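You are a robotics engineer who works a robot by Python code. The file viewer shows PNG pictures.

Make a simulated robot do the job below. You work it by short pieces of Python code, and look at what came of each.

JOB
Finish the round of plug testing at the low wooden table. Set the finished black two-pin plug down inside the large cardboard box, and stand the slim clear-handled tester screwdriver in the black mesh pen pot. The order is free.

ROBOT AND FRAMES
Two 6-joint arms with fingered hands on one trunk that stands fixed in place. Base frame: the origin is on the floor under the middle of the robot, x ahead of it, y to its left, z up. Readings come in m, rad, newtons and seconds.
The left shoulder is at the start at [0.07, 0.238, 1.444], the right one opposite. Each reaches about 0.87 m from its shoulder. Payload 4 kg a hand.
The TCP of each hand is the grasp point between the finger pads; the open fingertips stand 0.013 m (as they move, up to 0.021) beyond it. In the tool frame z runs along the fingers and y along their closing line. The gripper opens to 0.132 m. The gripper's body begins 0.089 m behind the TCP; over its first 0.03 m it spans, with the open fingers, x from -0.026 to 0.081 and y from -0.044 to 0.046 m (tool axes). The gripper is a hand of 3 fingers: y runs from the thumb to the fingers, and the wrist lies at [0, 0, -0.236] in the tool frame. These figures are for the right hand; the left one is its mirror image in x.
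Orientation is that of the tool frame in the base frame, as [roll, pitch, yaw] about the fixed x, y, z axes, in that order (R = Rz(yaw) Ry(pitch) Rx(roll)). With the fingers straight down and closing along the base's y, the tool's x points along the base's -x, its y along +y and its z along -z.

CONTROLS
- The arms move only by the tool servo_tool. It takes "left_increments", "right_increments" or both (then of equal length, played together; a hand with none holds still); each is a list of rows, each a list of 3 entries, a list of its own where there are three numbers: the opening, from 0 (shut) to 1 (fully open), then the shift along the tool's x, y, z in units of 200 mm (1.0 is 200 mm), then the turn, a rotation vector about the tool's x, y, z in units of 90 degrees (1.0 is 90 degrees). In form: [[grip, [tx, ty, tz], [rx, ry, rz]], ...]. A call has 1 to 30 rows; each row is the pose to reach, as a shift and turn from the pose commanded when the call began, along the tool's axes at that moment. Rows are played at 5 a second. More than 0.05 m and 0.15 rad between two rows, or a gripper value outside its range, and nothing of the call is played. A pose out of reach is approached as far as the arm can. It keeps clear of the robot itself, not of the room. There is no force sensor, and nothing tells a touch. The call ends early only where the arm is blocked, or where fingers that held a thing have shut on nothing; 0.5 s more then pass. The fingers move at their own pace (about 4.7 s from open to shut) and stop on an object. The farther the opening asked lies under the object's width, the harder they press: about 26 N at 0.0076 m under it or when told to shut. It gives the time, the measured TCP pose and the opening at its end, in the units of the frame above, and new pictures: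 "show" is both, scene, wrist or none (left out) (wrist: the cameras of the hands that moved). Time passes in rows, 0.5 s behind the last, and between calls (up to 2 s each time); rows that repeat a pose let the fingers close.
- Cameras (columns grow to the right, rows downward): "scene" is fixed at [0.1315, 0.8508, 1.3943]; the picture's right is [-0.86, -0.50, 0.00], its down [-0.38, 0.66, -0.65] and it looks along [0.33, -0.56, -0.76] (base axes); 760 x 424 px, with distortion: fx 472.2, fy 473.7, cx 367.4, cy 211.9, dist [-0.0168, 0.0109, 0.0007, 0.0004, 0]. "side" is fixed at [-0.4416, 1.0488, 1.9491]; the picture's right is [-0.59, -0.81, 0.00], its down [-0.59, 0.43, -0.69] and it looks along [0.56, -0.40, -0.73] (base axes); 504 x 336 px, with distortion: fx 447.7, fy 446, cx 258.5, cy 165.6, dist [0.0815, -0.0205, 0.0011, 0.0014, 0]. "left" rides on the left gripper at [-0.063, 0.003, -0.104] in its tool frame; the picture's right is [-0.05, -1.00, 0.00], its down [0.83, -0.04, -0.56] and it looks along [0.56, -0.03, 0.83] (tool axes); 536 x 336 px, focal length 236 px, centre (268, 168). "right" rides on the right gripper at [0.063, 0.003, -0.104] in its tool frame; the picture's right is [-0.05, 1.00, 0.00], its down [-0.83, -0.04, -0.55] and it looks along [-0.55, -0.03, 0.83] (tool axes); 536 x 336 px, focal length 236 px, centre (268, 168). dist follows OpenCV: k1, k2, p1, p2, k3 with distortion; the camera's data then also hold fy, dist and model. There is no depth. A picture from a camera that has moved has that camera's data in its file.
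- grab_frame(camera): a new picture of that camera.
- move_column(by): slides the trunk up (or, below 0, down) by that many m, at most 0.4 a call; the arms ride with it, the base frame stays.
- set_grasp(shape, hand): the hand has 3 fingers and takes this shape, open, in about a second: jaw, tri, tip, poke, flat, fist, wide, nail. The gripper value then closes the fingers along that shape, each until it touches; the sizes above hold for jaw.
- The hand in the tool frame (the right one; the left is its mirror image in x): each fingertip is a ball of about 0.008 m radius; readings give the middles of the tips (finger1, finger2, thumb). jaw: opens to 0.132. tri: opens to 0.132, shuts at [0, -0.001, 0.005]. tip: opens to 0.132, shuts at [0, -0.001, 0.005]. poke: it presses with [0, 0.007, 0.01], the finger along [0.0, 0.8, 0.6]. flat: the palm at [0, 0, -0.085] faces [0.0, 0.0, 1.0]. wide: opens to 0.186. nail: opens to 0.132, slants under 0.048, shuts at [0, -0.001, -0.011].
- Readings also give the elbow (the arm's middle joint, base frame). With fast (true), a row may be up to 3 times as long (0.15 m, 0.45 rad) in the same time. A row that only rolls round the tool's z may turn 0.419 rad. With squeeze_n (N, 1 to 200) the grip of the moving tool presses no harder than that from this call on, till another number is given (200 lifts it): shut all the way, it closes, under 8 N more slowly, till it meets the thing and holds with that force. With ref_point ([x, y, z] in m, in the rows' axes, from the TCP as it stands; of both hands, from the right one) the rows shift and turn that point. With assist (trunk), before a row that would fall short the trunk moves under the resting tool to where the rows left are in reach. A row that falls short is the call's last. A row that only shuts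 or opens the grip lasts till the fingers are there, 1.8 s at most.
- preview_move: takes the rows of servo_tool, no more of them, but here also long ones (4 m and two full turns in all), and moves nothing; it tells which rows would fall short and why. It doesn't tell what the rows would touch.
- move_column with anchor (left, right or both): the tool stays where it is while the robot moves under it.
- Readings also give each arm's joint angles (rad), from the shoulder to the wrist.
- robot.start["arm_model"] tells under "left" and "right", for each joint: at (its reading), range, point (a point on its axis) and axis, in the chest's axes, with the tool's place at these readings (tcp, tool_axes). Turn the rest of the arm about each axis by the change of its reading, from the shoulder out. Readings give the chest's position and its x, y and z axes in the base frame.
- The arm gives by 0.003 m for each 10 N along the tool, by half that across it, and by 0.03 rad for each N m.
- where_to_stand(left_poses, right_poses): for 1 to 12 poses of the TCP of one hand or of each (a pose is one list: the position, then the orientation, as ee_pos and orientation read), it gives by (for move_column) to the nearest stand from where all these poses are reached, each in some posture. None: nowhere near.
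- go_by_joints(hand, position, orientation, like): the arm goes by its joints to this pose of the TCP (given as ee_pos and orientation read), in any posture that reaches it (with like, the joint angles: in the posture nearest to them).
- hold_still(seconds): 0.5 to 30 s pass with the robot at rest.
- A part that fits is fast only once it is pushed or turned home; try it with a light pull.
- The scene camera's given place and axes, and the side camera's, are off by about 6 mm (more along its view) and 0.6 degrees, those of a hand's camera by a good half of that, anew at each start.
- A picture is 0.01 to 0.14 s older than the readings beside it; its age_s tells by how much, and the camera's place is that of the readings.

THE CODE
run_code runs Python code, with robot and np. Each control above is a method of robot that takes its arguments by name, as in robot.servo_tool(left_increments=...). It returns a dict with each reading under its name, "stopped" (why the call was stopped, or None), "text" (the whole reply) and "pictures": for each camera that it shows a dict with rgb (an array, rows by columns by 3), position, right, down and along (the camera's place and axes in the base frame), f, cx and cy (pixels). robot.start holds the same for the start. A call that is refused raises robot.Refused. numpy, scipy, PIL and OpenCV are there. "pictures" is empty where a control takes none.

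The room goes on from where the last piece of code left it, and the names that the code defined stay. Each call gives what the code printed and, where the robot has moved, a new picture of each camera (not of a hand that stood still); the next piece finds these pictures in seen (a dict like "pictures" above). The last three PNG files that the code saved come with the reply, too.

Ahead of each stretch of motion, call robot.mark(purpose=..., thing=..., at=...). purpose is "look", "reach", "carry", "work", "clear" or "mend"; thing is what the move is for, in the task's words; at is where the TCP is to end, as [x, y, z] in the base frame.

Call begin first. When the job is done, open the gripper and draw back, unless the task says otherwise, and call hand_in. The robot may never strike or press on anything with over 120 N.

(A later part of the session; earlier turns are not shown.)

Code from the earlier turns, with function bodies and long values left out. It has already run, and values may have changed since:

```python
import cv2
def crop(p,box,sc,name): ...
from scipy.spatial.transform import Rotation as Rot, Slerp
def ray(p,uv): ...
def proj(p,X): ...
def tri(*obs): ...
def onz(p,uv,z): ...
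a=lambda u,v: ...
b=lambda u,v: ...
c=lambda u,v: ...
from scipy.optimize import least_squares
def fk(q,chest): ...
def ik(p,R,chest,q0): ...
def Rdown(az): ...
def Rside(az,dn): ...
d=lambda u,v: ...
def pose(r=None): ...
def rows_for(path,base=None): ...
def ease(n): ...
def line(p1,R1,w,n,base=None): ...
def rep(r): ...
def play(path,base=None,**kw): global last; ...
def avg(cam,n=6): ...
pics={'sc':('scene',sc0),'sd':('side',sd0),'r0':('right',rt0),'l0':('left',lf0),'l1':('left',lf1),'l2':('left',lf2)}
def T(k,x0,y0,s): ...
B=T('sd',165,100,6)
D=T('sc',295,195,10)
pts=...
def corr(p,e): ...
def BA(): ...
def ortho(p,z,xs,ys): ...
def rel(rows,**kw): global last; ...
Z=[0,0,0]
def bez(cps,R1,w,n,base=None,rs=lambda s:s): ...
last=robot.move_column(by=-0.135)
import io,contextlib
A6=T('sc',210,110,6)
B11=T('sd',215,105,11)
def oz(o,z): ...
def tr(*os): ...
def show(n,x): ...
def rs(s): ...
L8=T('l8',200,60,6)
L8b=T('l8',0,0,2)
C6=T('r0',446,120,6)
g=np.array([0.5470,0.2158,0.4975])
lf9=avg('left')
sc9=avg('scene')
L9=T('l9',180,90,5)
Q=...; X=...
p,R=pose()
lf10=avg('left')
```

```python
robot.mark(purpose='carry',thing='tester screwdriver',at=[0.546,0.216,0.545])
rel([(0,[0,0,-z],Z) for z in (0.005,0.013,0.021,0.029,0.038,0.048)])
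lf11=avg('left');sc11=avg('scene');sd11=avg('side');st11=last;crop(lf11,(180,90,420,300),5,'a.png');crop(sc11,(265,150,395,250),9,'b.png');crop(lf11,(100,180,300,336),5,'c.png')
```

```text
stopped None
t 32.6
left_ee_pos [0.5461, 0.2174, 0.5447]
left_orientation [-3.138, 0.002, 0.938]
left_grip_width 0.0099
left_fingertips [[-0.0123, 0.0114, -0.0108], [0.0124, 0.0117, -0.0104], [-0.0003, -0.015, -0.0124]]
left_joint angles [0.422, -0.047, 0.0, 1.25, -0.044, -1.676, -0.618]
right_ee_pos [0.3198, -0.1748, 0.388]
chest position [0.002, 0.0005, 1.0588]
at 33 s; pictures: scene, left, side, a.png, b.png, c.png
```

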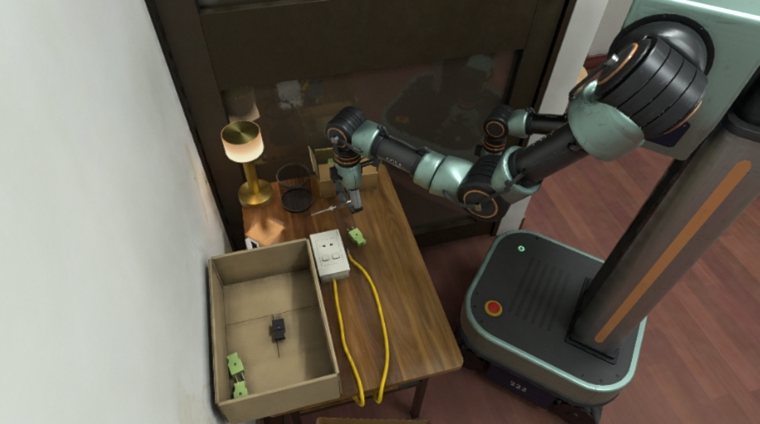

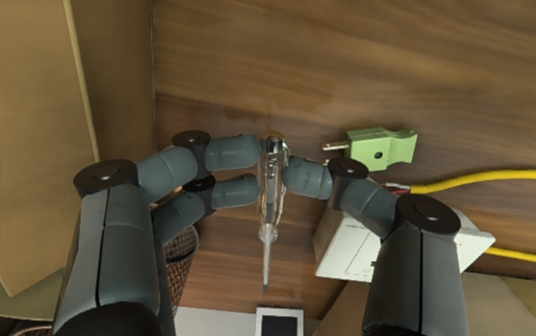

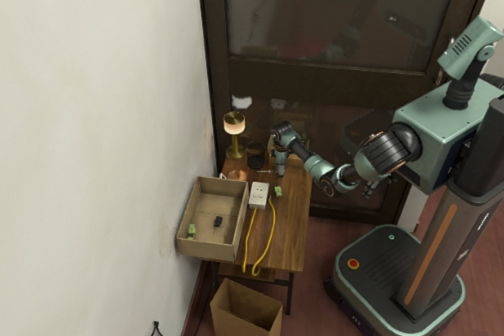

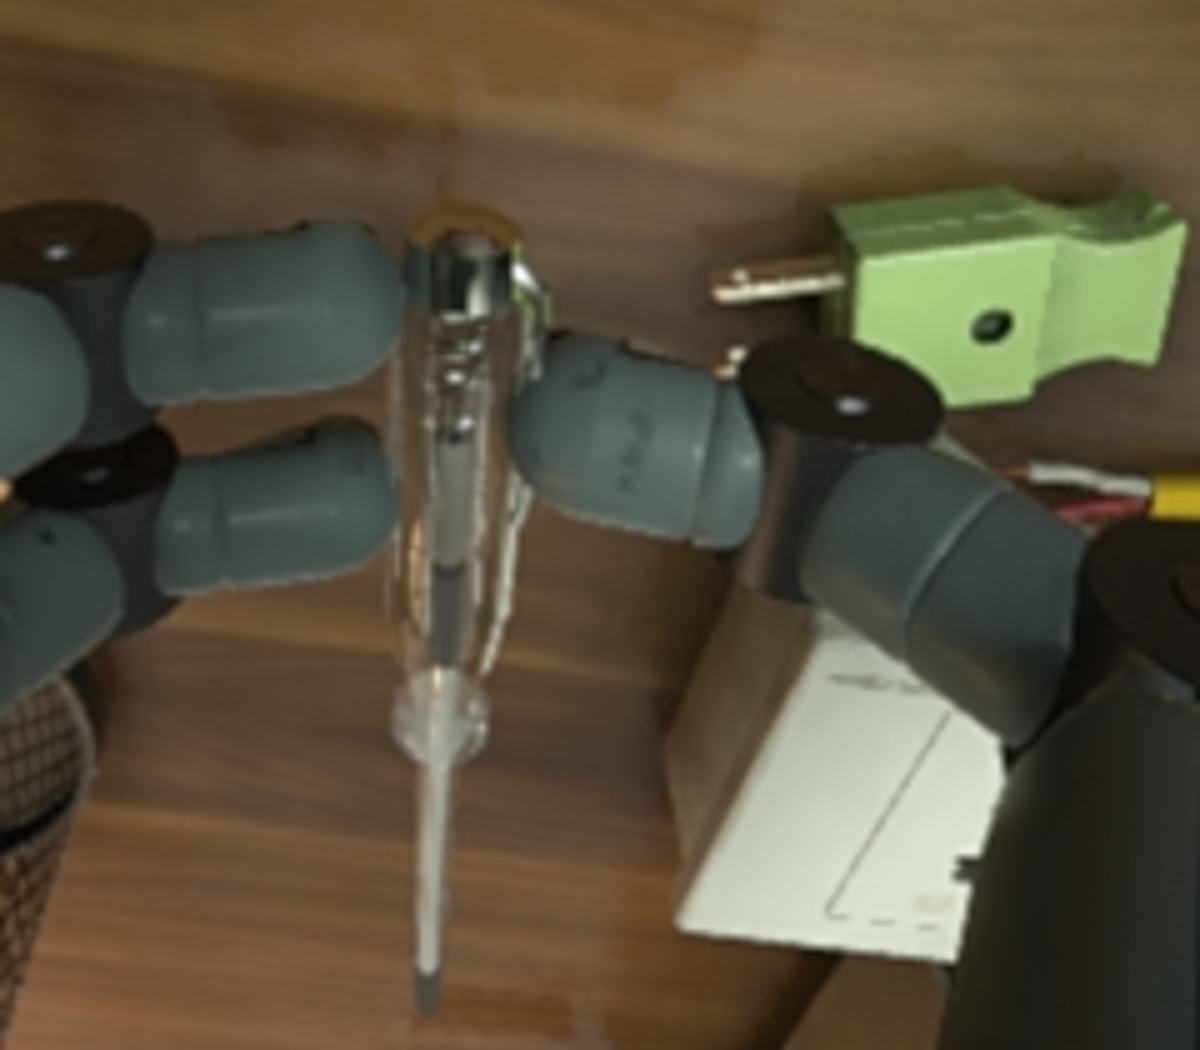

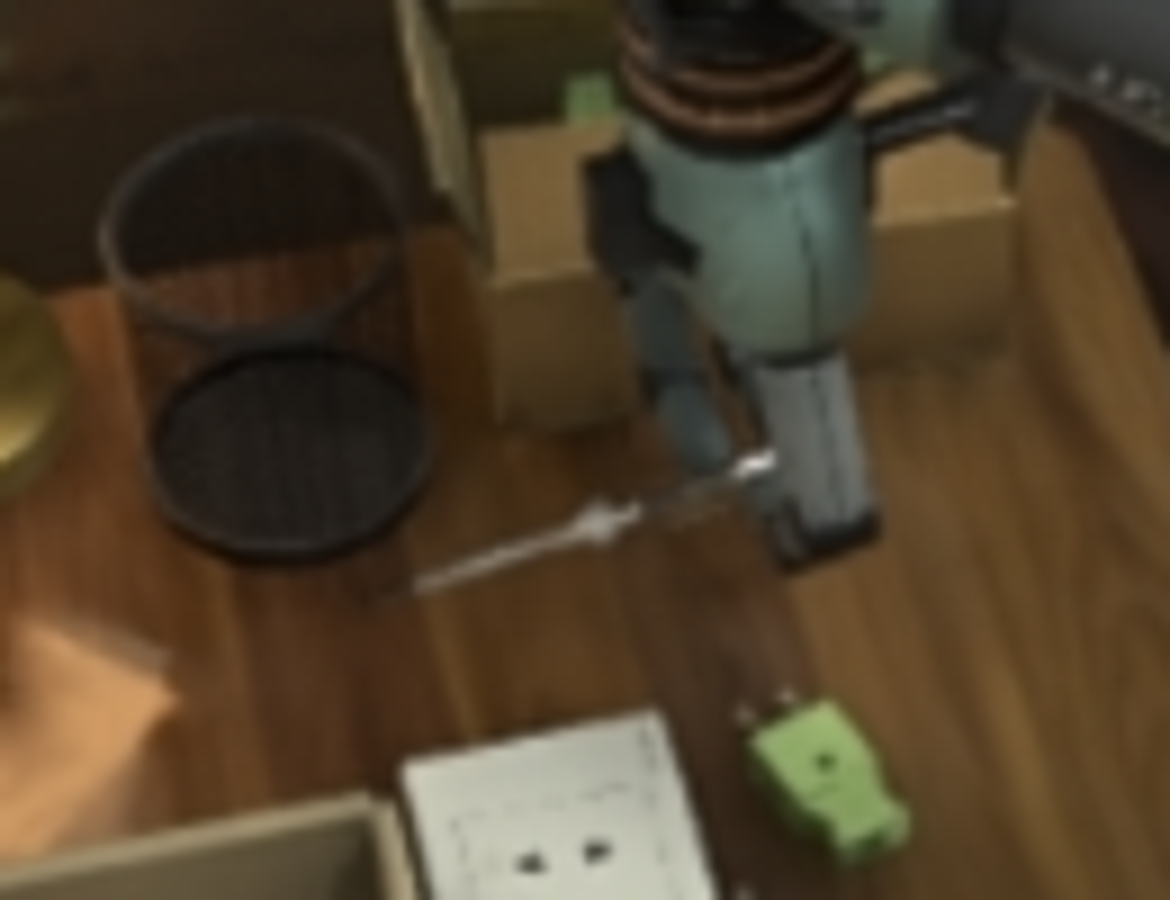

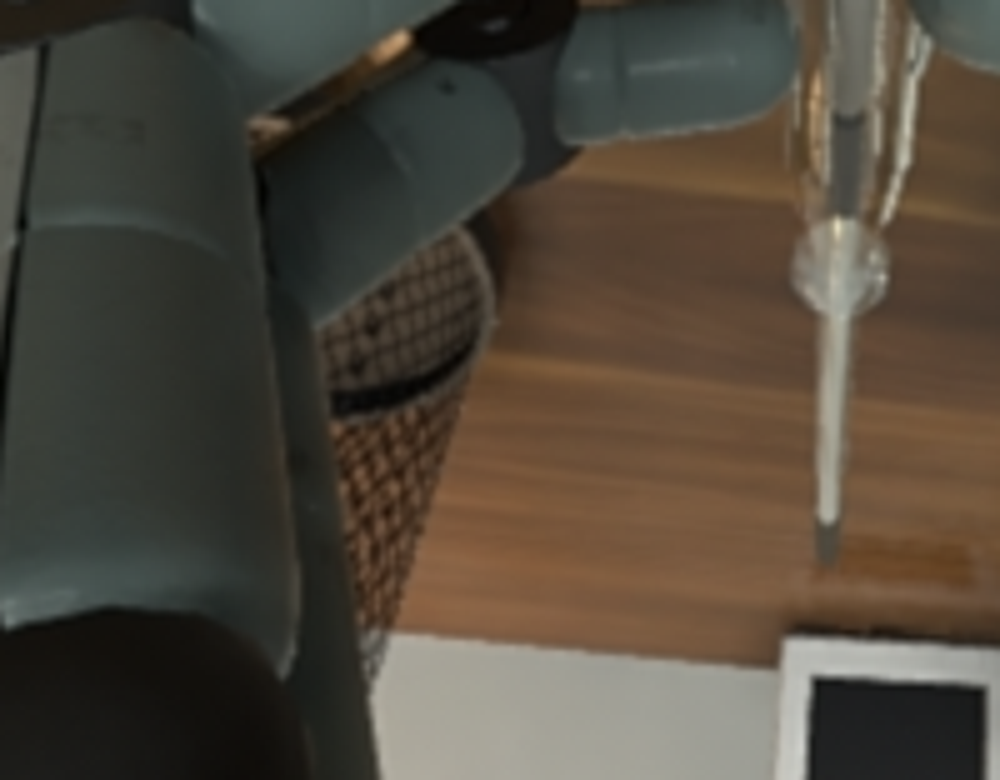

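```python
pics['l11']=('left',lf11);L11=T('l11',180,90,5)
pts['sfl'].append(L11(677,927));pts['yel'].append(L11(1152,497));pts['sbl'].append(L11(664,762));pts.pop('sfr')
with contextlib.redirect_stdout(io.StringIO()): E,Q,X=BA()
A9=T('sc',265,150,9);L11c=T('l11',100,180,5)
rim=[A9(*u) for u in [(106,243),(135,170),(265,120),(365,150),(400,220),(372,285),(255,341),(150,315)]]+[B11(*u) for u in [(346,475),(440,400),(546,465),(450,540)]]+[C6(*u) for u in [(382,805),(310,763),(200,793),(205,907),(310,880)]]+[L8b(355,600),L8b(325,560)]
def fitcirc(obs,x0):
    s=least_squares(lambda x:[np.linalg.norm(oz(o,x[2])[:2]-x[:2])-x[3] for o in obs],x0);return s.x,s.fun
print(fitcirc(rim,[.687,.245,.597,.04]))
bot=[A9(*u) for u in [(150,460),(290,347),(428,440),(290,552),(190,525),(390,515)]]+[L11c(492,305),L11c(460,228),L11c(420,402),L11c(335,420),L8b(413,432),L8b(370,474)]
print(fitcirc(bot,[.687,.245,.505,.04]))
p,R=pose();gs=p;Rs=R
Xt=tr(L11(427,1015),A9(372,603));show('tip',Xt[0]);print(Xt[1]);Xc=tr(L11(440,718),A9(598,523));show('collar',Xc[0]);print(Xc[1])
tipT=np.array([0.113,-0.0025,-0.005])
Rp=Rside(-15,12)
goal=np.array([0.687,0.245,0.622])-Rp@tipT
path=bez([p+[0,0,0.12],[0.55,0.22,0.745],[0.62,0.23,0.755],goal],Rp,0,30,rs=lambda s:np.clip((s-0.04)/0.94,0,1))
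q=last['left_joint angles'];Rprev=R
for pp,RR,w in path:
    q,e=ik(pp,RR,np.array(last['chest position']),q)
    print(pp,'tip',pp+RR@tipT,'wrist',pp-0.236*RR[:,2],q.round(2),round(e,3),round(Rot.from_matrix(Rprev.T@RR).magnitude(),3));Rprev=RR
print(robot.preview_move(left_increments=rows_for(path))['text'])
```

```text
(array([0.6901, 0.2432, 0.5924, 0.0401]), array([-0.0006,  0.001 ,  0.0022,  0.0012, -0.0003,  0.0001,  0.0023,
        0.0005,  0.0002,  0.0011, -0.0011, -0.0017,  0.0002,  0.0006,
       -0.0028, -0.0033, -0.0004, -0.0003,  0.0013]))
(array([0.6874, 0.2447, 0.5076, 0.0394]), array([ 0.0002, -0.0002,  0.    ,  0.0004, -0.0004,  0.0007, -0.0002,
       -0.0004,  0.0003,  0.0006, -0.0005, -0.0008]))
tip [0.6091 0.3083 0.5522] tool [ 0.1106 -0.003  -0.0077]
[0.0009 0.0009]
collar [0.5724 0.255  0.5524] tool [ 0.0459 -0.0011 -0.0078]
[0.0002 0.0002]
[0.5461 0.2174 0.5456] tip [0.6109 0.31   0.5504] wrist [0.5471 0.2173 0.7816] [ 0.42 -0.04  0.    1.25 -0.04 -1.68 -0.62] 0.0 0.0
[0.5461 0.2174 0.5482] tip [0.6109 0.31   0.553 ] wrist [0.5471 0.2173 0.7842] [ 0.42 -0.04  0.    1.25 -0.04 -1.68 -0.62] 0.0 0.0
[0.5461 0.2174 0.5526] tip [0.6109 0.31   0.5574] wrist [0.5471 0.2173 0.7886] [ 0.42 -0.04  0.    1.27 -0.04 -1.7  -0.62] 0.0 0.0
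[0.5461 0.2174 0.5587] tip [0.6104 0.3104 0.5631] wrist [0.5467 0.2185 0.7947] [ 0.42 -0.04  0.    1.29 -0.03 -1.71 -0.61] 0.0 0.008
[0.5462 0.2174 0.5664] tip [0.6066 0.313  0.5681] wrist [0.5434 0.2273 0.8021] [ 0.41 -0.02  0.    1.33  0.02 -1.73 -0.57] 0.0 0.056
[0.5463 0.2175 0.5756] tip [0.602  0.3159 0.5739] wrist [0.539  0.2376 0.8106] [ 0.4   0.    0.    1.37  0.09 -1.74 -0.52] 0.0 0.068
[0.5465 0.2175 0.5862] tip [0.5967 0.3187 0.5804] wrist [0.5335 0.2492 0.8197] [ 0.39  0.03  0.    1.42  0.17 -1.75 -0.46] 0.0 0.078
[0.5468 0.2177 0.5982] tip [0.5908 0.3213 0.5873] wrist [0.5267 0.2617 0.8292] [ 0.37  0.06  0.    1.47  0.26 -1.76 -0.38] 0.0 0.088
[0.5474 0.2178 0.6113] tip [0.5845 0.3234 0.5947] wrist [0.5186 0.2748 0.8385] [ 0.35  0.1   0.    1.53  0.35 -1.75 -0.29] 0.0 0.097
[0.5484 0.2181 0.6255] tip [0.578  0.3248 0.6024] wrist [0.5094 0.288  0.8475] [ 0.33  0.15  0.    1.58  0.45 -1.73 -0.19] 0.0 0.104
[0.55   0.2184 0.6405] tip [0.5718 0.3252 0.6102] wrist [0.4993 0.3007 0.8557] [ 0.31  0.19  0.    1.64  0.56 -1.7  -0.09] 0.0 0.111
[0.5524 0.2189 0.6561] tip [0.5663 0.3246 0.6182] wrist [0.4886 0.3127 0.863 ] [ 0.28  0.24  0.    1.69  0.66 -1.65  0.02] 0.0 0.116
[0.5559 0.2196 0.672 ] tip [0.562  0.3228 0.6261] wrist [0.478  0.3233 0.8692] [ 0.25  0.29  0.    1.73  0.75 -1.58  0.13] 0.0 0.12
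[0.5612 0.2205 0.6878] tip [0.5598 0.3199 0.6338] wrist [0.4683 0.3322 0.8738] [ 0.23  0.34  0.    1.77  0.82 -1.5   0.24] 0.0 0.123
[0.5686 0.2217 0.7029] tip [0.5603 0.3159 0.6408] wrist [0.4603 0.3392 0.8766] [ 0.2   0.38  0.    1.8   0.88 -1.41  0.34] 0.0 0.124
[0.5787 0.2233 0.7164] tip [0.5642 0.311  0.6465] wrist [0.4549 0.3441 0.8769] [ 0.19  0.4   0.    1.82  0.93 -1.31  0.44] 0.0 0.124
[0.5913 0.2251 0.7271] tip [0.5716 0.3054 0.6498] wrist [0.4525 0.3469 0.874 ] [ 0.18  0.42  0.    1.82  0.95 -1.22  0.52] 0.0 0.123
[0.6058 0.2271 0.7344] tip [0.5817 0.2991 0.6506] wrist [0.4526 0.3474 0.8676] [ 0.17  0.41  0.    1.81  0.95 -1.12  0.59] 0.0 0.12
[0.6208 0.2291 0.7388] tip [0.5935 0.2923 0.649 ] wrist [0.4543 0.3458 0.8585] [ 0.17  0.39  0.    1.78  0.95 -1.03  0.64] 0.0 0.116
[0.6356 0.2309 0.7408] tip [0.606  0.2852 0.646 ] wrist [0.4572 0.3423 0.8477] [ 0.17  0.37  0.    1.75  0.93 -0.94  0.7 ] 0.0 0.111
[0.6497 0.2327 0.7412] tip [0.6188 0.278  0.6422] wrist [0.4607 0.3373 0.8362] [ 0.17  0.34  0.    1.72  0.91 -0.85  0.74] 0.0 0.104
[0.6627 0.2342 0.7405] tip [0.6312 0.271  0.6383] wrist [0.4647 0.3312 0.8248] [ 0.17  0.3   0.    1.69  0.89 -0.77  0.78] 0.0 0.097
[0.6746 0.2356 0.7393] tip [0.6431 0.2643 0.6345] wrist [0.4691 0.3245 0.814 ] [ 0.18  0.27  0.    1.65  0.87 -0.69  0.82] 0.0 0.088
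[0.685  0.2368 0.7378] tip [0.6541 0.2583 0.6311] wrist [0.4735 0.3176 0.8043] [ 0.19  0.24  0.    1.61  0.85 -0.63  0.85] 0.0 0.078
[0.694  0.2378 0.7361] tip [0.6639 0.2531 0.6282] wrist [0.4778 0.3111 0.7958] [ 0.2   0.21  0.    1.58  0.83 -0.57  0.89] 0.0 0.068
[0.7015 0.2386 0.7346] tip [0.6723 0.2487 0.6258] wrist [0.4817 0.3052 0.7888] [ 0.21  0.19  0.    1.55  0.81 -0.52  0.91] 0.0 0.056
[0.7074 0.2393 0.7333] tip [0.6791 0.2452 0.6239] wrist [0.485  0.3003 0.7834] [ 0.22  0.17  0.    1.52  0.8  -0.47  0.94] 0.0 0.045
[0.7117 0.2397 0.7323] tip [0.6836 0.2446 0.6228] wrist [0.4887 0.2995 0.7814] [ 0.23  0.17  0.    1.5   0.8  -0.46  0.93] 0.0 0.011
[0.7142 0.24   0.7317] tip [0.6861 0.2449 0.6222] wrist [0.4912 0.2997 0.7808] [ 0.24  0.17  0.    1.49  0.81 -0.46  0.92] 0.0 0.0
[0.7151 0.2401 0.7315] tip [0.687 0.245 0.622] wrist [0.4921 0.2998 0.7806] [ 0.24  0.17  0.    1.49  0.81 -0.46  0.92] 0.0 0.0
every row is in reach
left fingertips at the last pose, as now bent (base frame): [[0.71, 0.253, 0.746], [0.705, 0.254, 0.723], [0.7, 0.228, 0.735]]
at 33 s; pictures: scene, side
```

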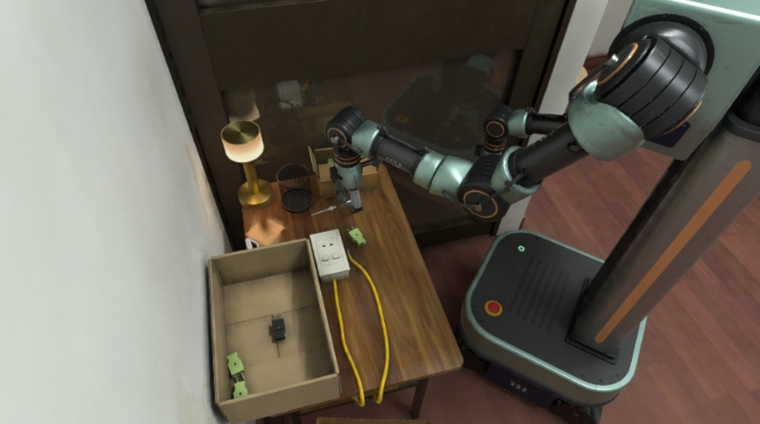

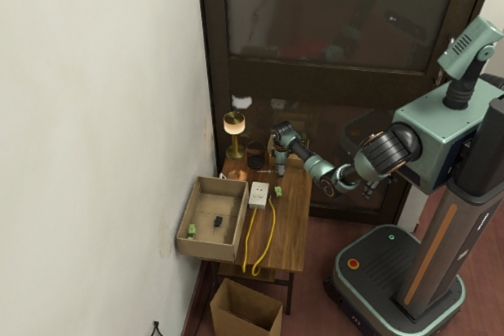

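```python
robot.mark(purpose='carry',thing='tester screwdriver',at=[0.72,0.24,0.612])
play(path)
lf12=avg('left');sc12=avg('scene');sd12=avg('side');st12=last;crop(lf12,(0,0,536,336),2,'a.png');crop(sc12,(210,90,400,250),6,'b.png');crop(lf12,(170,180,370,336),6,'c.png')
```

```text
stopped None
t 39.0
left_ee_pos [0.7153, 0.2412, 0.7319]
left_orientation [3.134, 1.362, 2.88]
left_grip_width 0.0087
left_fingertips [[-0.0123, 0.0114, -0.0108], [0.0121, 0.0112, -0.0114], [-0.0003, -0.015, -0.0124]]
left_joint angles [0.237, 0.162, 0.0, 1.496, 0.785, -0.456, 0.937]
right_ee_pos [0.3198, -0.1748, 0.388]
chest position [0.0019, 0.0008, 1.0588]
at 39 s; pictures: scene, left, side, a.png, b.png, c.png
```

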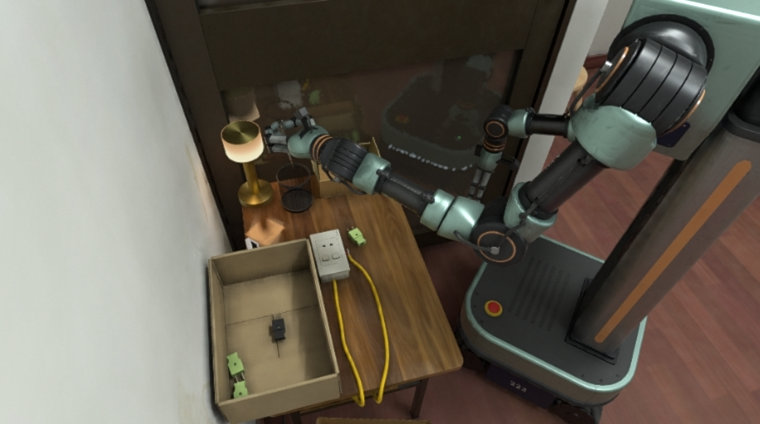

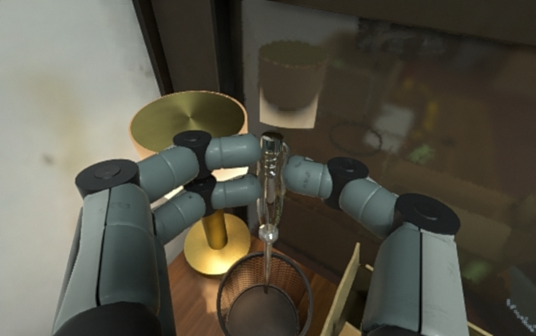

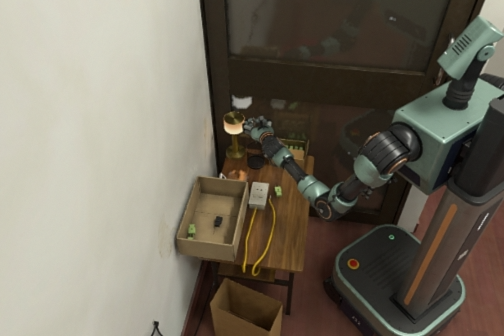

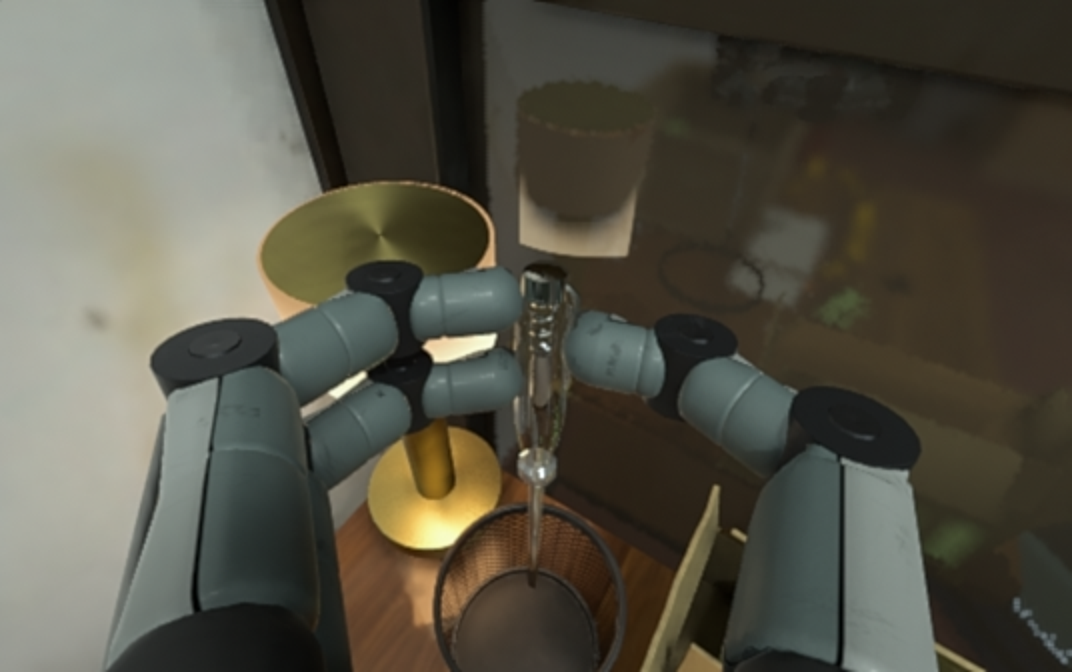

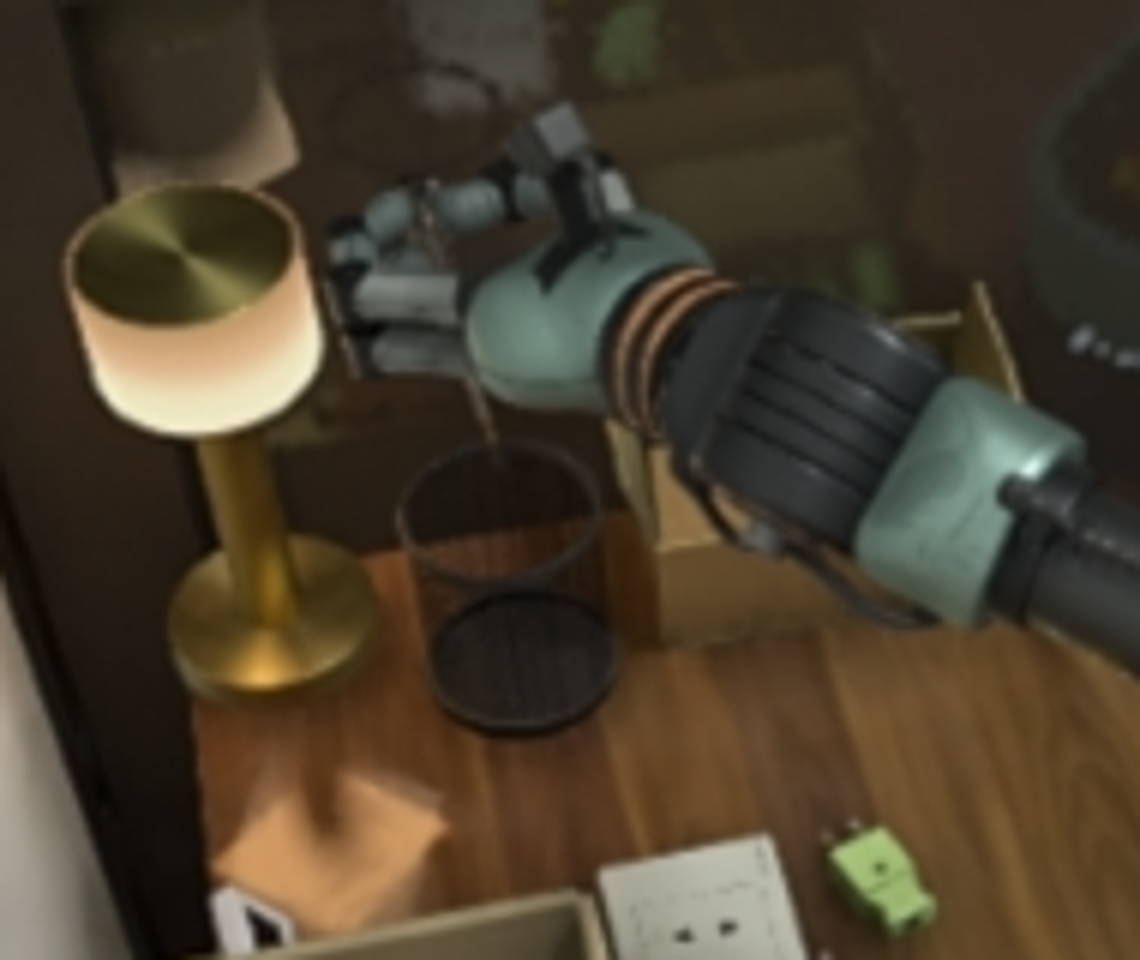

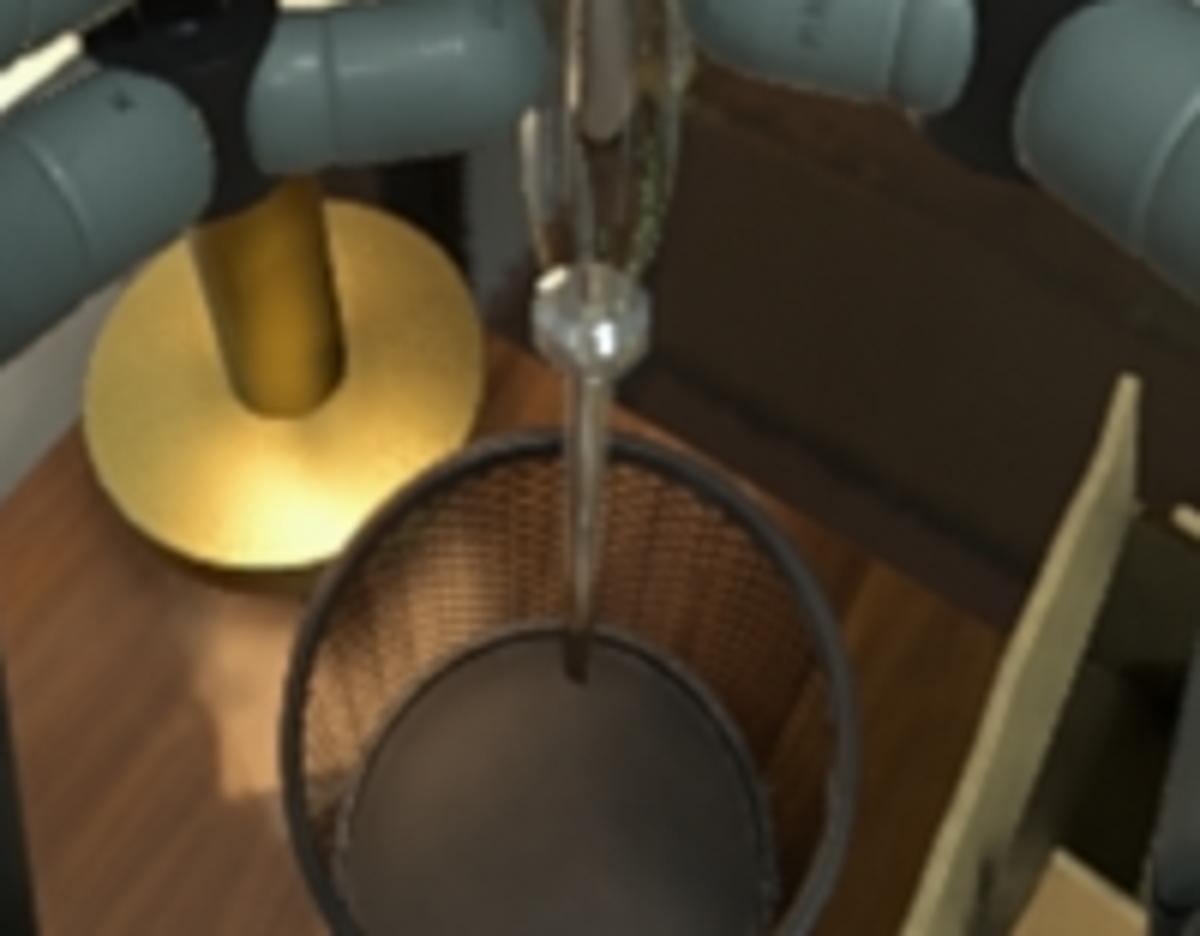

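```python
pics['l12']=('left',lf12);L12=T('l12',170,180,6);L12b=T('l12',0,0,2);A6b=T('sc',210,90,6)
pts['lamp']=[A6(184,134),B11(210,145),L12b(379,236)]
pts['flapfar']=[A6(591,217),B11(618,322),L12(1129,377)]
with contextlib.redirect_stdout(io.StringIO()): E,Q,X=BA()
p,R=pose();gs=p;Rs=R
print(X['lamp'],X['flapfar'])
rim=[A9(*u) for u in [(108,243),(137,172),(265,122),(363,152),(400,220),(372,285),(255,338),(152,313)]]+[C6(*u) for u in [(382,805),(310,763),(200,793),(205,907),(310,880)]]+[L8b(355,600),L8b(325,560)]+[L12(*u) for u in [(291,740),(318,610),(400,500),(520,443),(660,455),(770,545),(832,665),(846,790),(800,930),(338,925)]]
f=fitcirc(rim,[.687,.245,.597,.04]);print(f);potT=f[0]
f=fitcirc(bot+[L12(*u) for u in [(338,860),(385,722),(470,645),(560,625),(680,668),(755,775),(775,890)]],[.687,.245,.505,.04]);print(f);potB=f[0]
Xt=tr(L12(575,681),A6b(501,468));show('tip',Xt[0]);print(Xt[1])
for z in (.595,.6,.605): print('flap',oz(A6(617,365),z),oz(L12(912,930),z),oz(L12(1015,665),z))
print('flap near by right cam',tr(A6(617,365),C6(207,780)))
# finger joints from the hand picture (upper disc faces)
def ontool(o,xx):
    c,v=ray(Q[o[0]],o[1]);c=R.T@(c-p);v=R.T@v;return c+v*(xx-c[0])/v[0]
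for n,o,xx in [('fDIP',L12b(386,276),-.0215),('fDIPo',L12b(347,283),-.0215),('fPIP',L12b(215,345),-.023),('fPIPo',L12b(151,360),-.023),('tDIP',L12b(696,336),-.010),('tDIPo',L12b(737,342),-.010),('tPIP',L12b(855,425),-.012),('tPIPo',L12b(920,445),-.012)]: print(n,ontool(o,xx))
```

```text
[0.7915 0.2829 0.7113] [0.7132 0.143  0.6004]
(array([0.6884, 0.2436, 0.5929, 0.0395]), array([ 0.0001,  0.0017,  0.0027,  0.0008, -0.0005, -0.0005,  0.0009,
        0.0001, -0.0008,  0.0003, -0.002 , -0.0021, -0.0005, -0.0009,
        0.0011,  0.0001,  0.0002, -0.    , -0.0003, -0.0002, -0.0013,
       -0.0008,  0.0003,  0.0009,  0.0008]))
(array([0.6874, 0.2438, 0.5076, 0.0399]), array([ 0.    , -0.0013, -0.0008,  0.0005, -0.0003,  0.0004, -0.0001,
       -0.0006,  0.0005,  0.0007, -0.0004, -0.0007,  0.0002, -0.    ,
       -0.0001, -0.0002,  0.0004,  0.0006,  0.0011]))
tip [0.6827 0.2456 0.6227] tool [ 0.1135 -0.0042 -0.0093]
[0. 0.]
flap [0.6559 0.2074 0.595 ] [0.6515 0.2069 0.595 ] [0.6779 0.1793 0.595 ]
flap [0.6527 0.2114 0.6   ] [0.651  0.2082 0.6   ] [0.6768 0.1813 0.6   ]
flap [0.6494 0.2155 0.605 ] [0.6504 0.2095 0.605 ] [0.6757 0.1832 0.605 ]
flap near by right cam (array([0.652 , 0.211 , 0.5977]), array([0.0019, 0.0019]))
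fDIP [-0.0215  0.0294 -0.023 ]
fDIPo [-0.0215  0.0357 -0.0266]
fPIP [-0.023   0.0464 -0.0498]
fPIPo [-0.023   0.0527 -0.0538]
tDIP [-0.01   -0.0339 -0.022 ]
tDIPo [-0.01   -0.042  -0.0237]
tPIP [-0.012  -0.0514 -0.0497]
tPIPo [-0.012  -0.0594 -0.0536]
at 39 s; pictures: none, as the robot has not moved
```

```python
tipT=np.array([0.113,-0.0033,-0.0075]);endT=np.array([-0.018,0,-0.009])
pc=np.array([0.688,0.2437]);zr=0.5945;rr=0.0395
def handpts(o):
    Sx=[]
    def cap(a,b,r):
        for s in np.linspace(0,1,7): Sx.append(np.r_[np.array(a)*(1-s)+np.array(b)*s,r])
    def disc(c,r):
        for t in np.linspace(0,2*np.pi,10,endpoint=False): Sx.append([c[0],c[1]+r*np.cos(t),c[2]+r*np.sin(t),0])
        Sx.append([*c,0])
    cap([.012,.0115+o,-.011],[.012,.029+o,-.022],.008);cap([.012,.029+o,-.022],[.012,.046+o*.7,-.05],.009);cap([.012,.046+o*.7,-.05],[.012,.027,-.09],.012)
    disc([.0215,.029+o,-.022],.0075);disc([.023,.046+o*.7,-.05],.009)
    cap([0,-.015-o,-.012],[0,-.034-o,-.022],.009);cap([0,-.034-o,-.022],[0,-.051-o*.7,-.05],.010);cap([0,-.051-o*.7,-.05],[0,-.03,-.09],.013)
    disc([.0105,-.034-o,-.022],.0085);disc([.012,-.051-o*.7,-.05],.01)
    for z in(-.1,-.12): cap([0,-.02,z],[0,.02,z],.027)
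    cap([.032,0,-.075],[.032,0,-.12],.002)
    return np.array(Sx)
HP=np.r_[handpts(0),handpts(0.004),handpts(0.008)]
def drim(Pw): return np.hypot(np.linalg.norm(Pw[:,:2]-pc,axis=1)-rr,np.maximum(Pw[:,2]-zr,0))-0.002
fa,fb=np.array([.651,.211]),np.array([.713,.143])
def dflap(Pw):
    t=np.clip((Pw[:,:2]-fa)@(fb-fa)/((fb-fa)@(fb-fa)),0,1)
    return np.hypot(np.linalg.norm(Pw[:,:2]-fa-t[:,None]*(fb-fa),axis=1),np.maximum(Pw[:,2]-.599,0))-0.001
SD=np.array([endT+(tipT-endT)*s for s in np.linspace(0,.5,14)])
def clear(pp,RR):
    W=HP[:,:3]@RR.T+pp
    return (drim(W)-HP[:,3]).min(),(dflap(W)-HP[:,3]).min(),(drim(SD@RR.T+pp)-.007).min()
def Rf(az,dn,ro): return Rside(az,dn)@Rot.from_rotvec([0,0,np.radians(ro)]).as_matrix()
res=[]
for dn in (14,18,22,26):
  for ro in (0,4,8,12):
    RR=Rf(-15,dn,ro);best=None
    for z in np.arange(0.502,0.525,0.001):
      for dx in np.arange(-.026,.012,.002):
        for dy in np.arange(-.012,.024,.002):
            t=np.r_[pc+[dx,dy],z];pp=t-RR@tipT;c_=clear(pp,RR)
            if c_[0]>.002 and c_[1]>.003 and .001<c_[2]<.005 and np.hypot(dx,dy)<.03:
                if best is None or np.hypot(dx,dy)<best[0]: best=(np.hypot(dx,dy),t,pp,np.array(c_))
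      if best: break
    print(dn,ro,best)
```

```text
14 0 (np.float64(0.005656854249492363), array([0.692 , 0.2397, 0.508 ]), array([0.7263, 0.2339, 0.6158]), array([0.0022, 0.014 , 0.0048]))
14 4 (np.float64(0.008), array([0.688 , 0.2357, 0.503 ]), array([0.7202, 0.2223, 0.6108]), array([0.0025, 0.0041, 0.0036]))
14 8 (np.float64(0.0019999999999999775), array([0.69  , 0.2437, 0.505 ]), array([0.7201, 0.2227, 0.6122]), array([0.0033, 0.0033, 0.0048]))
14 12 (np.float64(0.024738633753705965), array([0.664 , 0.2377, 0.508 ]), array([0.6918, 0.2093, 0.6141]), array([0.0099, 0.0031, 0.0019]))
18 0 (np.float64(0.014422205101855965), array([0.68  , 0.2317, 0.506 ]), array([0.7215, 0.224 , 0.6112]), array([0.0022, 0.0094, 0.0044]))
18 4 (np.float64(0.008485281374238582), array([0.682 , 0.2377, 0.504 ]), array([0.7214, 0.2224, 0.6091]), array([0.0023, 0.0046, 0.0035]))
18 8 (np.float64(0.002), array([0.688 , 0.2457, 0.505 ]), array([0.7252, 0.2228, 0.6095]), array([0.0027, 0.0043, 0.0013]))
18 12 (np.float64(0.008), array([0.688 , 0.2517, 0.509 ]), array([0.7228, 0.2214, 0.6125]), array([0.0063, 0.0034, 0.0035]))
22 0 (np.float64(0.01843908891458578), array([0.674 , 0.2317, 0.503 ]), array([0.7225, 0.2221, 0.605 ]), array([0.0022, 0.0055, 0.0016]))
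22 4 (np.float64(0.013416407864998748), array([0.676 , 0.2377, 0.504 ]), array([0.7224, 0.2205, 0.6059]), array([0.0027, 0.0032, 0.0012]))
22 8 (np.float64(0.008246211251235334), array([0.68  , 0.2457, 0.506 ]), array([0.7241, 0.221 , 0.6074]), array([0.0031, 0.0038, 0.0012]))
22 12 (np.float64(0.010770329614269013), array([0.684 , 0.2537, 0.509 ]), array([0.7257, 0.2215, 0.6093]), array([0.0047, 0.0034, 0.0015]))
26 0 (np.float64(0.024166091947189147), array([0.666 , 0.2337, 0.504 ]), array([0.7212, 0.2223, 0.6023]), array([0.0021, 0.0042, 0.0022]))
26 4 (np.float64(0.01843908891458578), array([0.67  , 0.2397, 0.506 ]), array([0.7232, 0.2207, 0.6042]), array([0.0024, 0.0037, 0.0011]))
26 8 (np.float64(0.01708800749063507), array([0.672 , 0.2497, 0.507 ]), array([0.7229, 0.2232, 0.6047]), array([0.0021, 0.0036, 0.0032]))
26 12 (np.float64(0.017204650534085264), array([0.678 , 0.2577, 0.51  ]), array([0.7264, 0.2238, 0.6067]), array([0.0027, 0.0037, 0.0017]))
at 39 s; pictures: none, as the robot has not moved
```

```python
Rfin=Rf(-15,16,5);tfin=np.array([0.686,0.239,0.504]);pfin=tfin-Rfin@tipT;print(pfin,clear(pfin,Rfin))
path=line(pfin+[0,0,0.009],Rfin,0,12)
for pp,RR,w in path[::2]: print(pp,pp+RR@tipT,np.array(clear(pp,RR)))
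pv=robot.preview_move(left_increments=rows_for(path));print(pv['text'])
if pv['text'].startswith('every row'):
    robot.mark(purpose='carry',thing='tester screwdriver',at=pfin.tolist())
    play(path)
    lf13=avg('left');sc13=avg('scene');sd13=avg('side');st13=last;crop(lf13,(60,60,480,336),3,'a.png');crop(sc13,(240,120,360,230),9,'b.png')
    print(clear(*pose()),pose()[0]+pose()[1]@tipT)
```

```text
[0.7213 0.2227 0.6104] (np.float64(0.0026857026864122767), np.float64(0.004654460706705469), np.float64(0.0036868945036061087))
[0.7154 0.2409 0.73  ] [0.6848 0.2458 0.621 ] [0.1157 0.1234 0.0865]
[0.7162 0.2385 0.7154] [0.6849 0.2449 0.6067] [0.1017 0.1093 0.0727]
[0.7175 0.2344 0.6902] [0.6852 0.2434 0.582 ] [0.0775 0.0835 0.0493]
[0.7191 0.2296 0.6611] [0.6855 0.2416 0.5536] [0.0497 0.0538 0.0247]
[0.7204 0.2254 0.6359] [0.6858 0.24   0.529 ] [0.0258 0.0285 0.0122]
[0.7212 0.2231 0.6213] [0.686  0.2391 0.5149] [0.0124 0.0139 0.0068]
every row is in reach
left fingertips at the last pose, as now bent (base frame): [[0.717, 0.233, 0.635], [0.711, 0.236, 0.612], [0.706, 0.209, 0.622]]
stopped None
t 41.9
left_ee_pos [0.7217, 0.2214, 0.6188]
left_orientation [2.842, 1.283, 2.563]
left_grip_width 0.0087
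left_fingertips [[-0.0123, 0.0114, -0.0108], [0.0121, 0.0112, -0.0114], [-0.0003, -0.015, -0.0124]]
left_joint angles [0.304, 0.089, 0.0, 1.107, 1.264, -0.318, 0.239]
right_ee_pos [0.3198, -0.1748, 0.388]
chest position [0.002, 0.0007, 1.0588]
(np.float64(0.010177638950297031), np.float64(0.011157346074245119), np.float64(0.004697685277454042)) [0.6869 0.2377 0.5122]
at 42 s; pictures: scene, left, side, a.png, b.png
```

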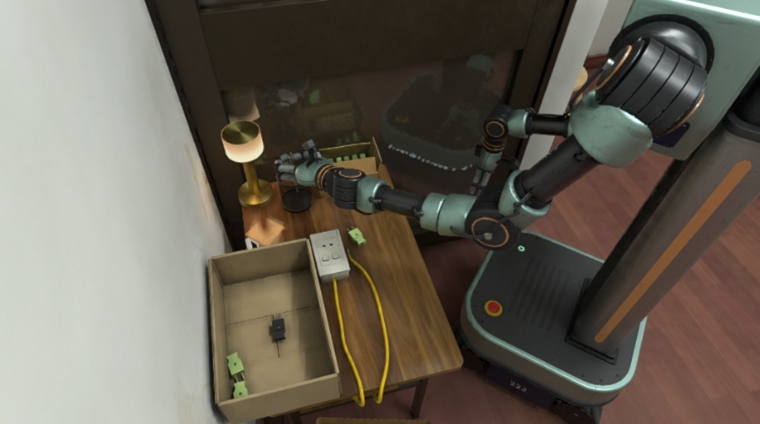

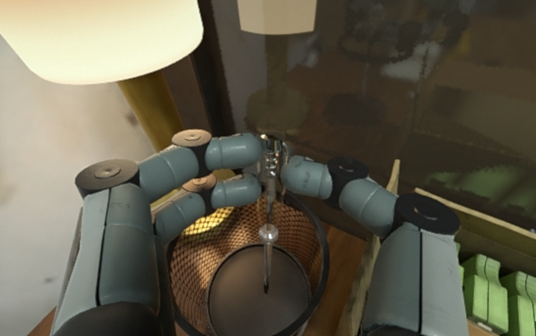

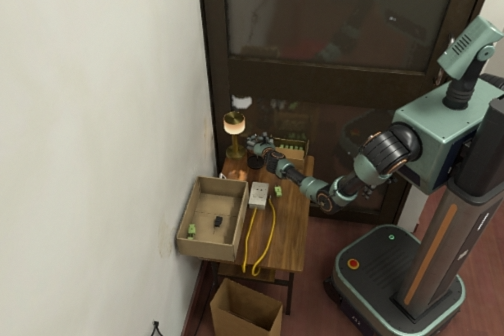

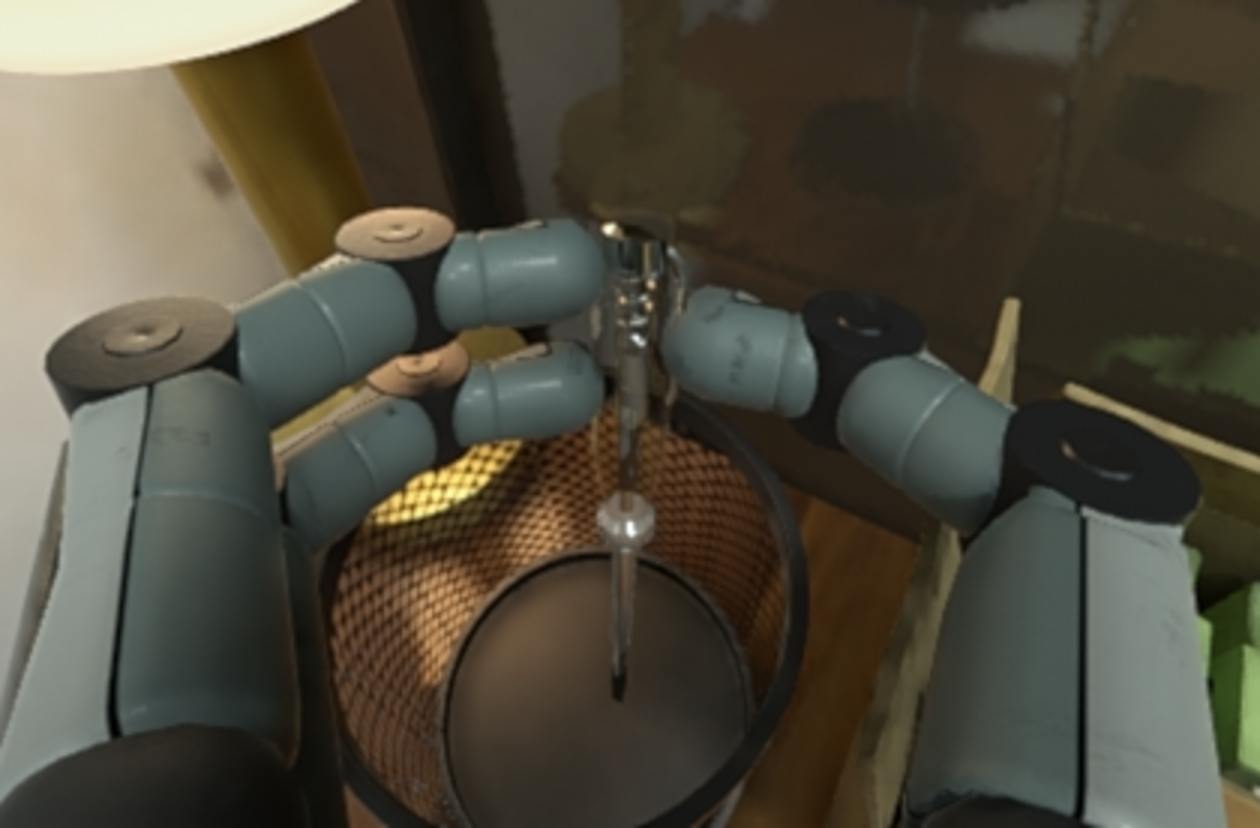

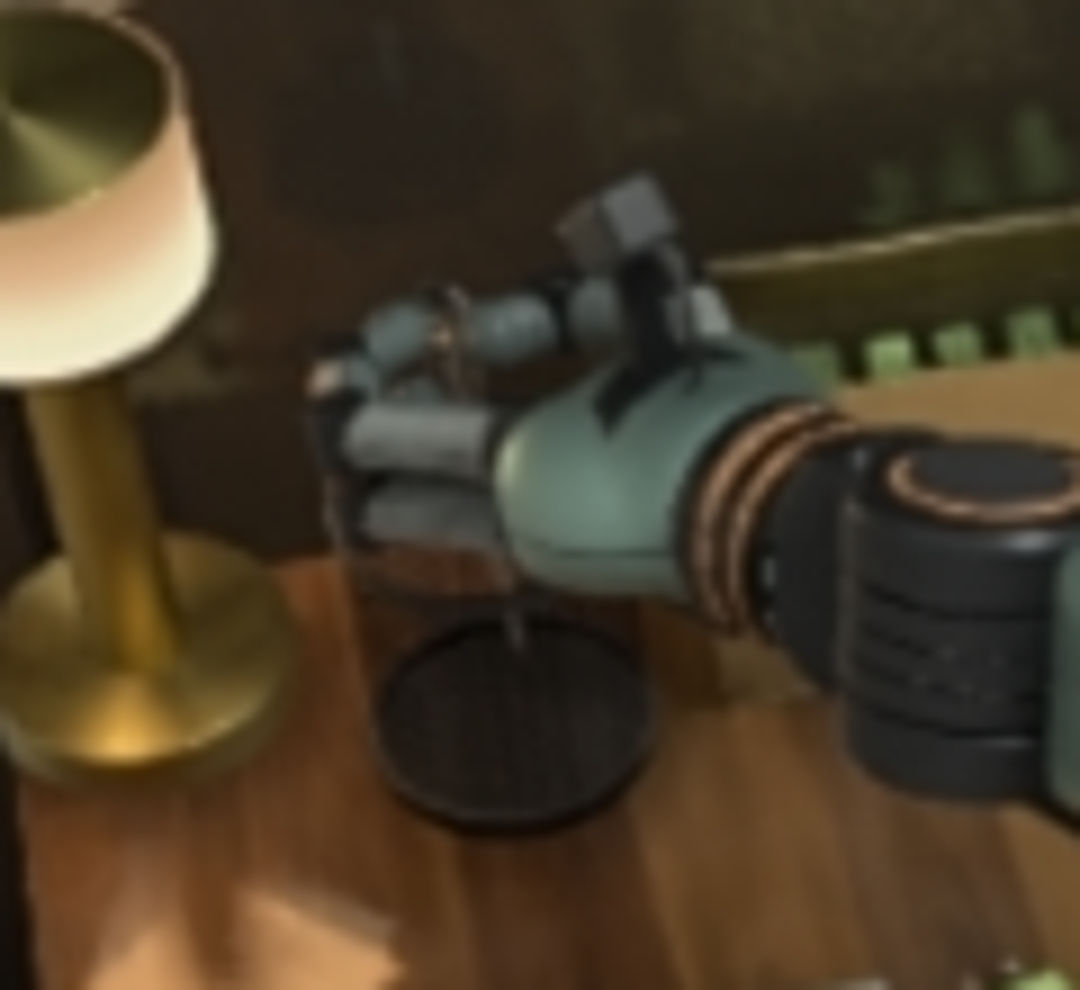

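```python
Q['l13']=corr(lf13,E['left']);L13=T('l13',60,60,3)
r13=[L13(*u) for u in [(700,422),(765,487),(797,590),(785,680),(740,765),(675,822),(385,808),(345,760),(322,600)]]
print(fitcirc(rim+r13+r13,[.687,.245,.597,.04]))
print(fitcirc(rim[-10:]+r13,[.687,.245,.597,.04]))
print(fitcirc([L13(*u) for u in [(444,720),(480,610),(590,553),(690,585),(748,690),(470,818)]]+bot,[.687,.245,.505,.04]))
print(tr(L13(1012,300),L12(1129,377),A6(591,217)),oz(L13(845,828),.6))
```

```text
(array([0.6884, 0.243 , 0.5929, 0.0396]), array([ 0.0004,  0.0016,  0.0021,  0.0001, -0.001 , -0.0006,  0.0013,
        0.0007, -0.0003,  0.0002, -0.0025, -0.0021, -0.0001, -0.0006,
        0.001 ,  0.0007,  0.0007,  0.0003, -0.0003, -0.0006, -0.002 ,
       -0.0015, -0.0003,  0.0005,  0.0012, -0.    ,  0.0008,  0.0009,
        0.0006,  0.0004, -0.0001, -0.0004, -0.0004, -0.0011, -0.    ,
        0.0008,  0.0009,  0.0006,  0.0004, -0.0001, -0.0004, -0.0004,
       -0.0011]))
(array([0.6892, 0.243 , 0.5886, 0.0405]), array([ 0.0002,  0.0003,  0.0002, -0.0002, -0.0003, -0.0016, -0.0013,
       -0.0003,  0.0003,  0.0006,  0.0009,  0.0013,  0.001 ,  0.0004,
       -0.    , -0.0005, -0.0005, -0.0002, -0.0003]))
(array([0.6879, 0.2432, 0.5073, 0.0399]), array([-0.002 ,  0.0001,  0.0001,  0.0008,  0.001 , -0.0027, -0.    ,
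       -0.0018, -0.0008,  0.001 ,  0.    ,  0.0007,  0.0005, -0.0003,
        0.0014,  0.0014,  0.0003,  0.0001]))
(array([0.7122, 0.1442, 0.6026]), array([0.0011, 0.0001, 0.0011])) [0.6429 0.214  0.6   ]
at 42 s; pictures: none, as the robot has not moved
```

```python
p,R=pose();dv=R.T@np.array([0,0.0,-0.0092])
print(clear(p+R@dv,R))
robot.mark(purpose='carry',thing='tester screwdriver',at=(p+R@dv).tolist())
rel([(0,dv*s,Z) for s in (0.4,0.8,1.0)])
lf14=avg('left',3);crop(lf14,(60,60,480,336),3,'a.png')
robot.mark(purpose='clear',thing='tester screwdriver',at=(p+R@dv).tolist())
rel([(0.028,Z,Z)])
lf15=avg('left',3);crop(lf15,(60,60,480,336),3,'b.png')
```

```text
(np.float64(0.0022598902049639474), np.float64(0.0036296520135668826), np.float64(0.0024092674932204875))
stopped None
t 42.8
left_ee_pos [0.7211, 0.2207, 0.6101]
left_orientation [2.842, 1.285, 2.563]
left_grip_width 0.0087
left_fingertips [[-0.0123, 0.0114, -0.0108], [0.0121, 0.0112, -0.0114], [-0.0003, -0.015, -0.0124]]
left_joint angles [0.312, 0.086, 0.0, 1.066, 1.358, -0.309, 0.136]
right_ee_pos [0.3199, -0.1748, 0.388]
chest position [0.002, 0.0007, 1.0588]
stopped None
t 44.2
left_ee_pos [0.7209, 0.2207, 0.6098]
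left_orientation [2.842, 1.283, 2.563]
left_grip_width 0.027
left_fingertips [[-0.0117, 0.0225, -0.0111], [0.0123, 0.0218, -0.0099], [-0.0002, -0.023, -0.0123]]
left_joint angles [0.311, 0.086, 0.0, 1.066, 1.356, -0.309, 0.138]
right_ee_pos [0.3198, -0.1748, 0.388]
chest position [0.0019, 0.0007, 1.0588]
at 44 s; pictures: scene, left, side, a.png, b.png
```

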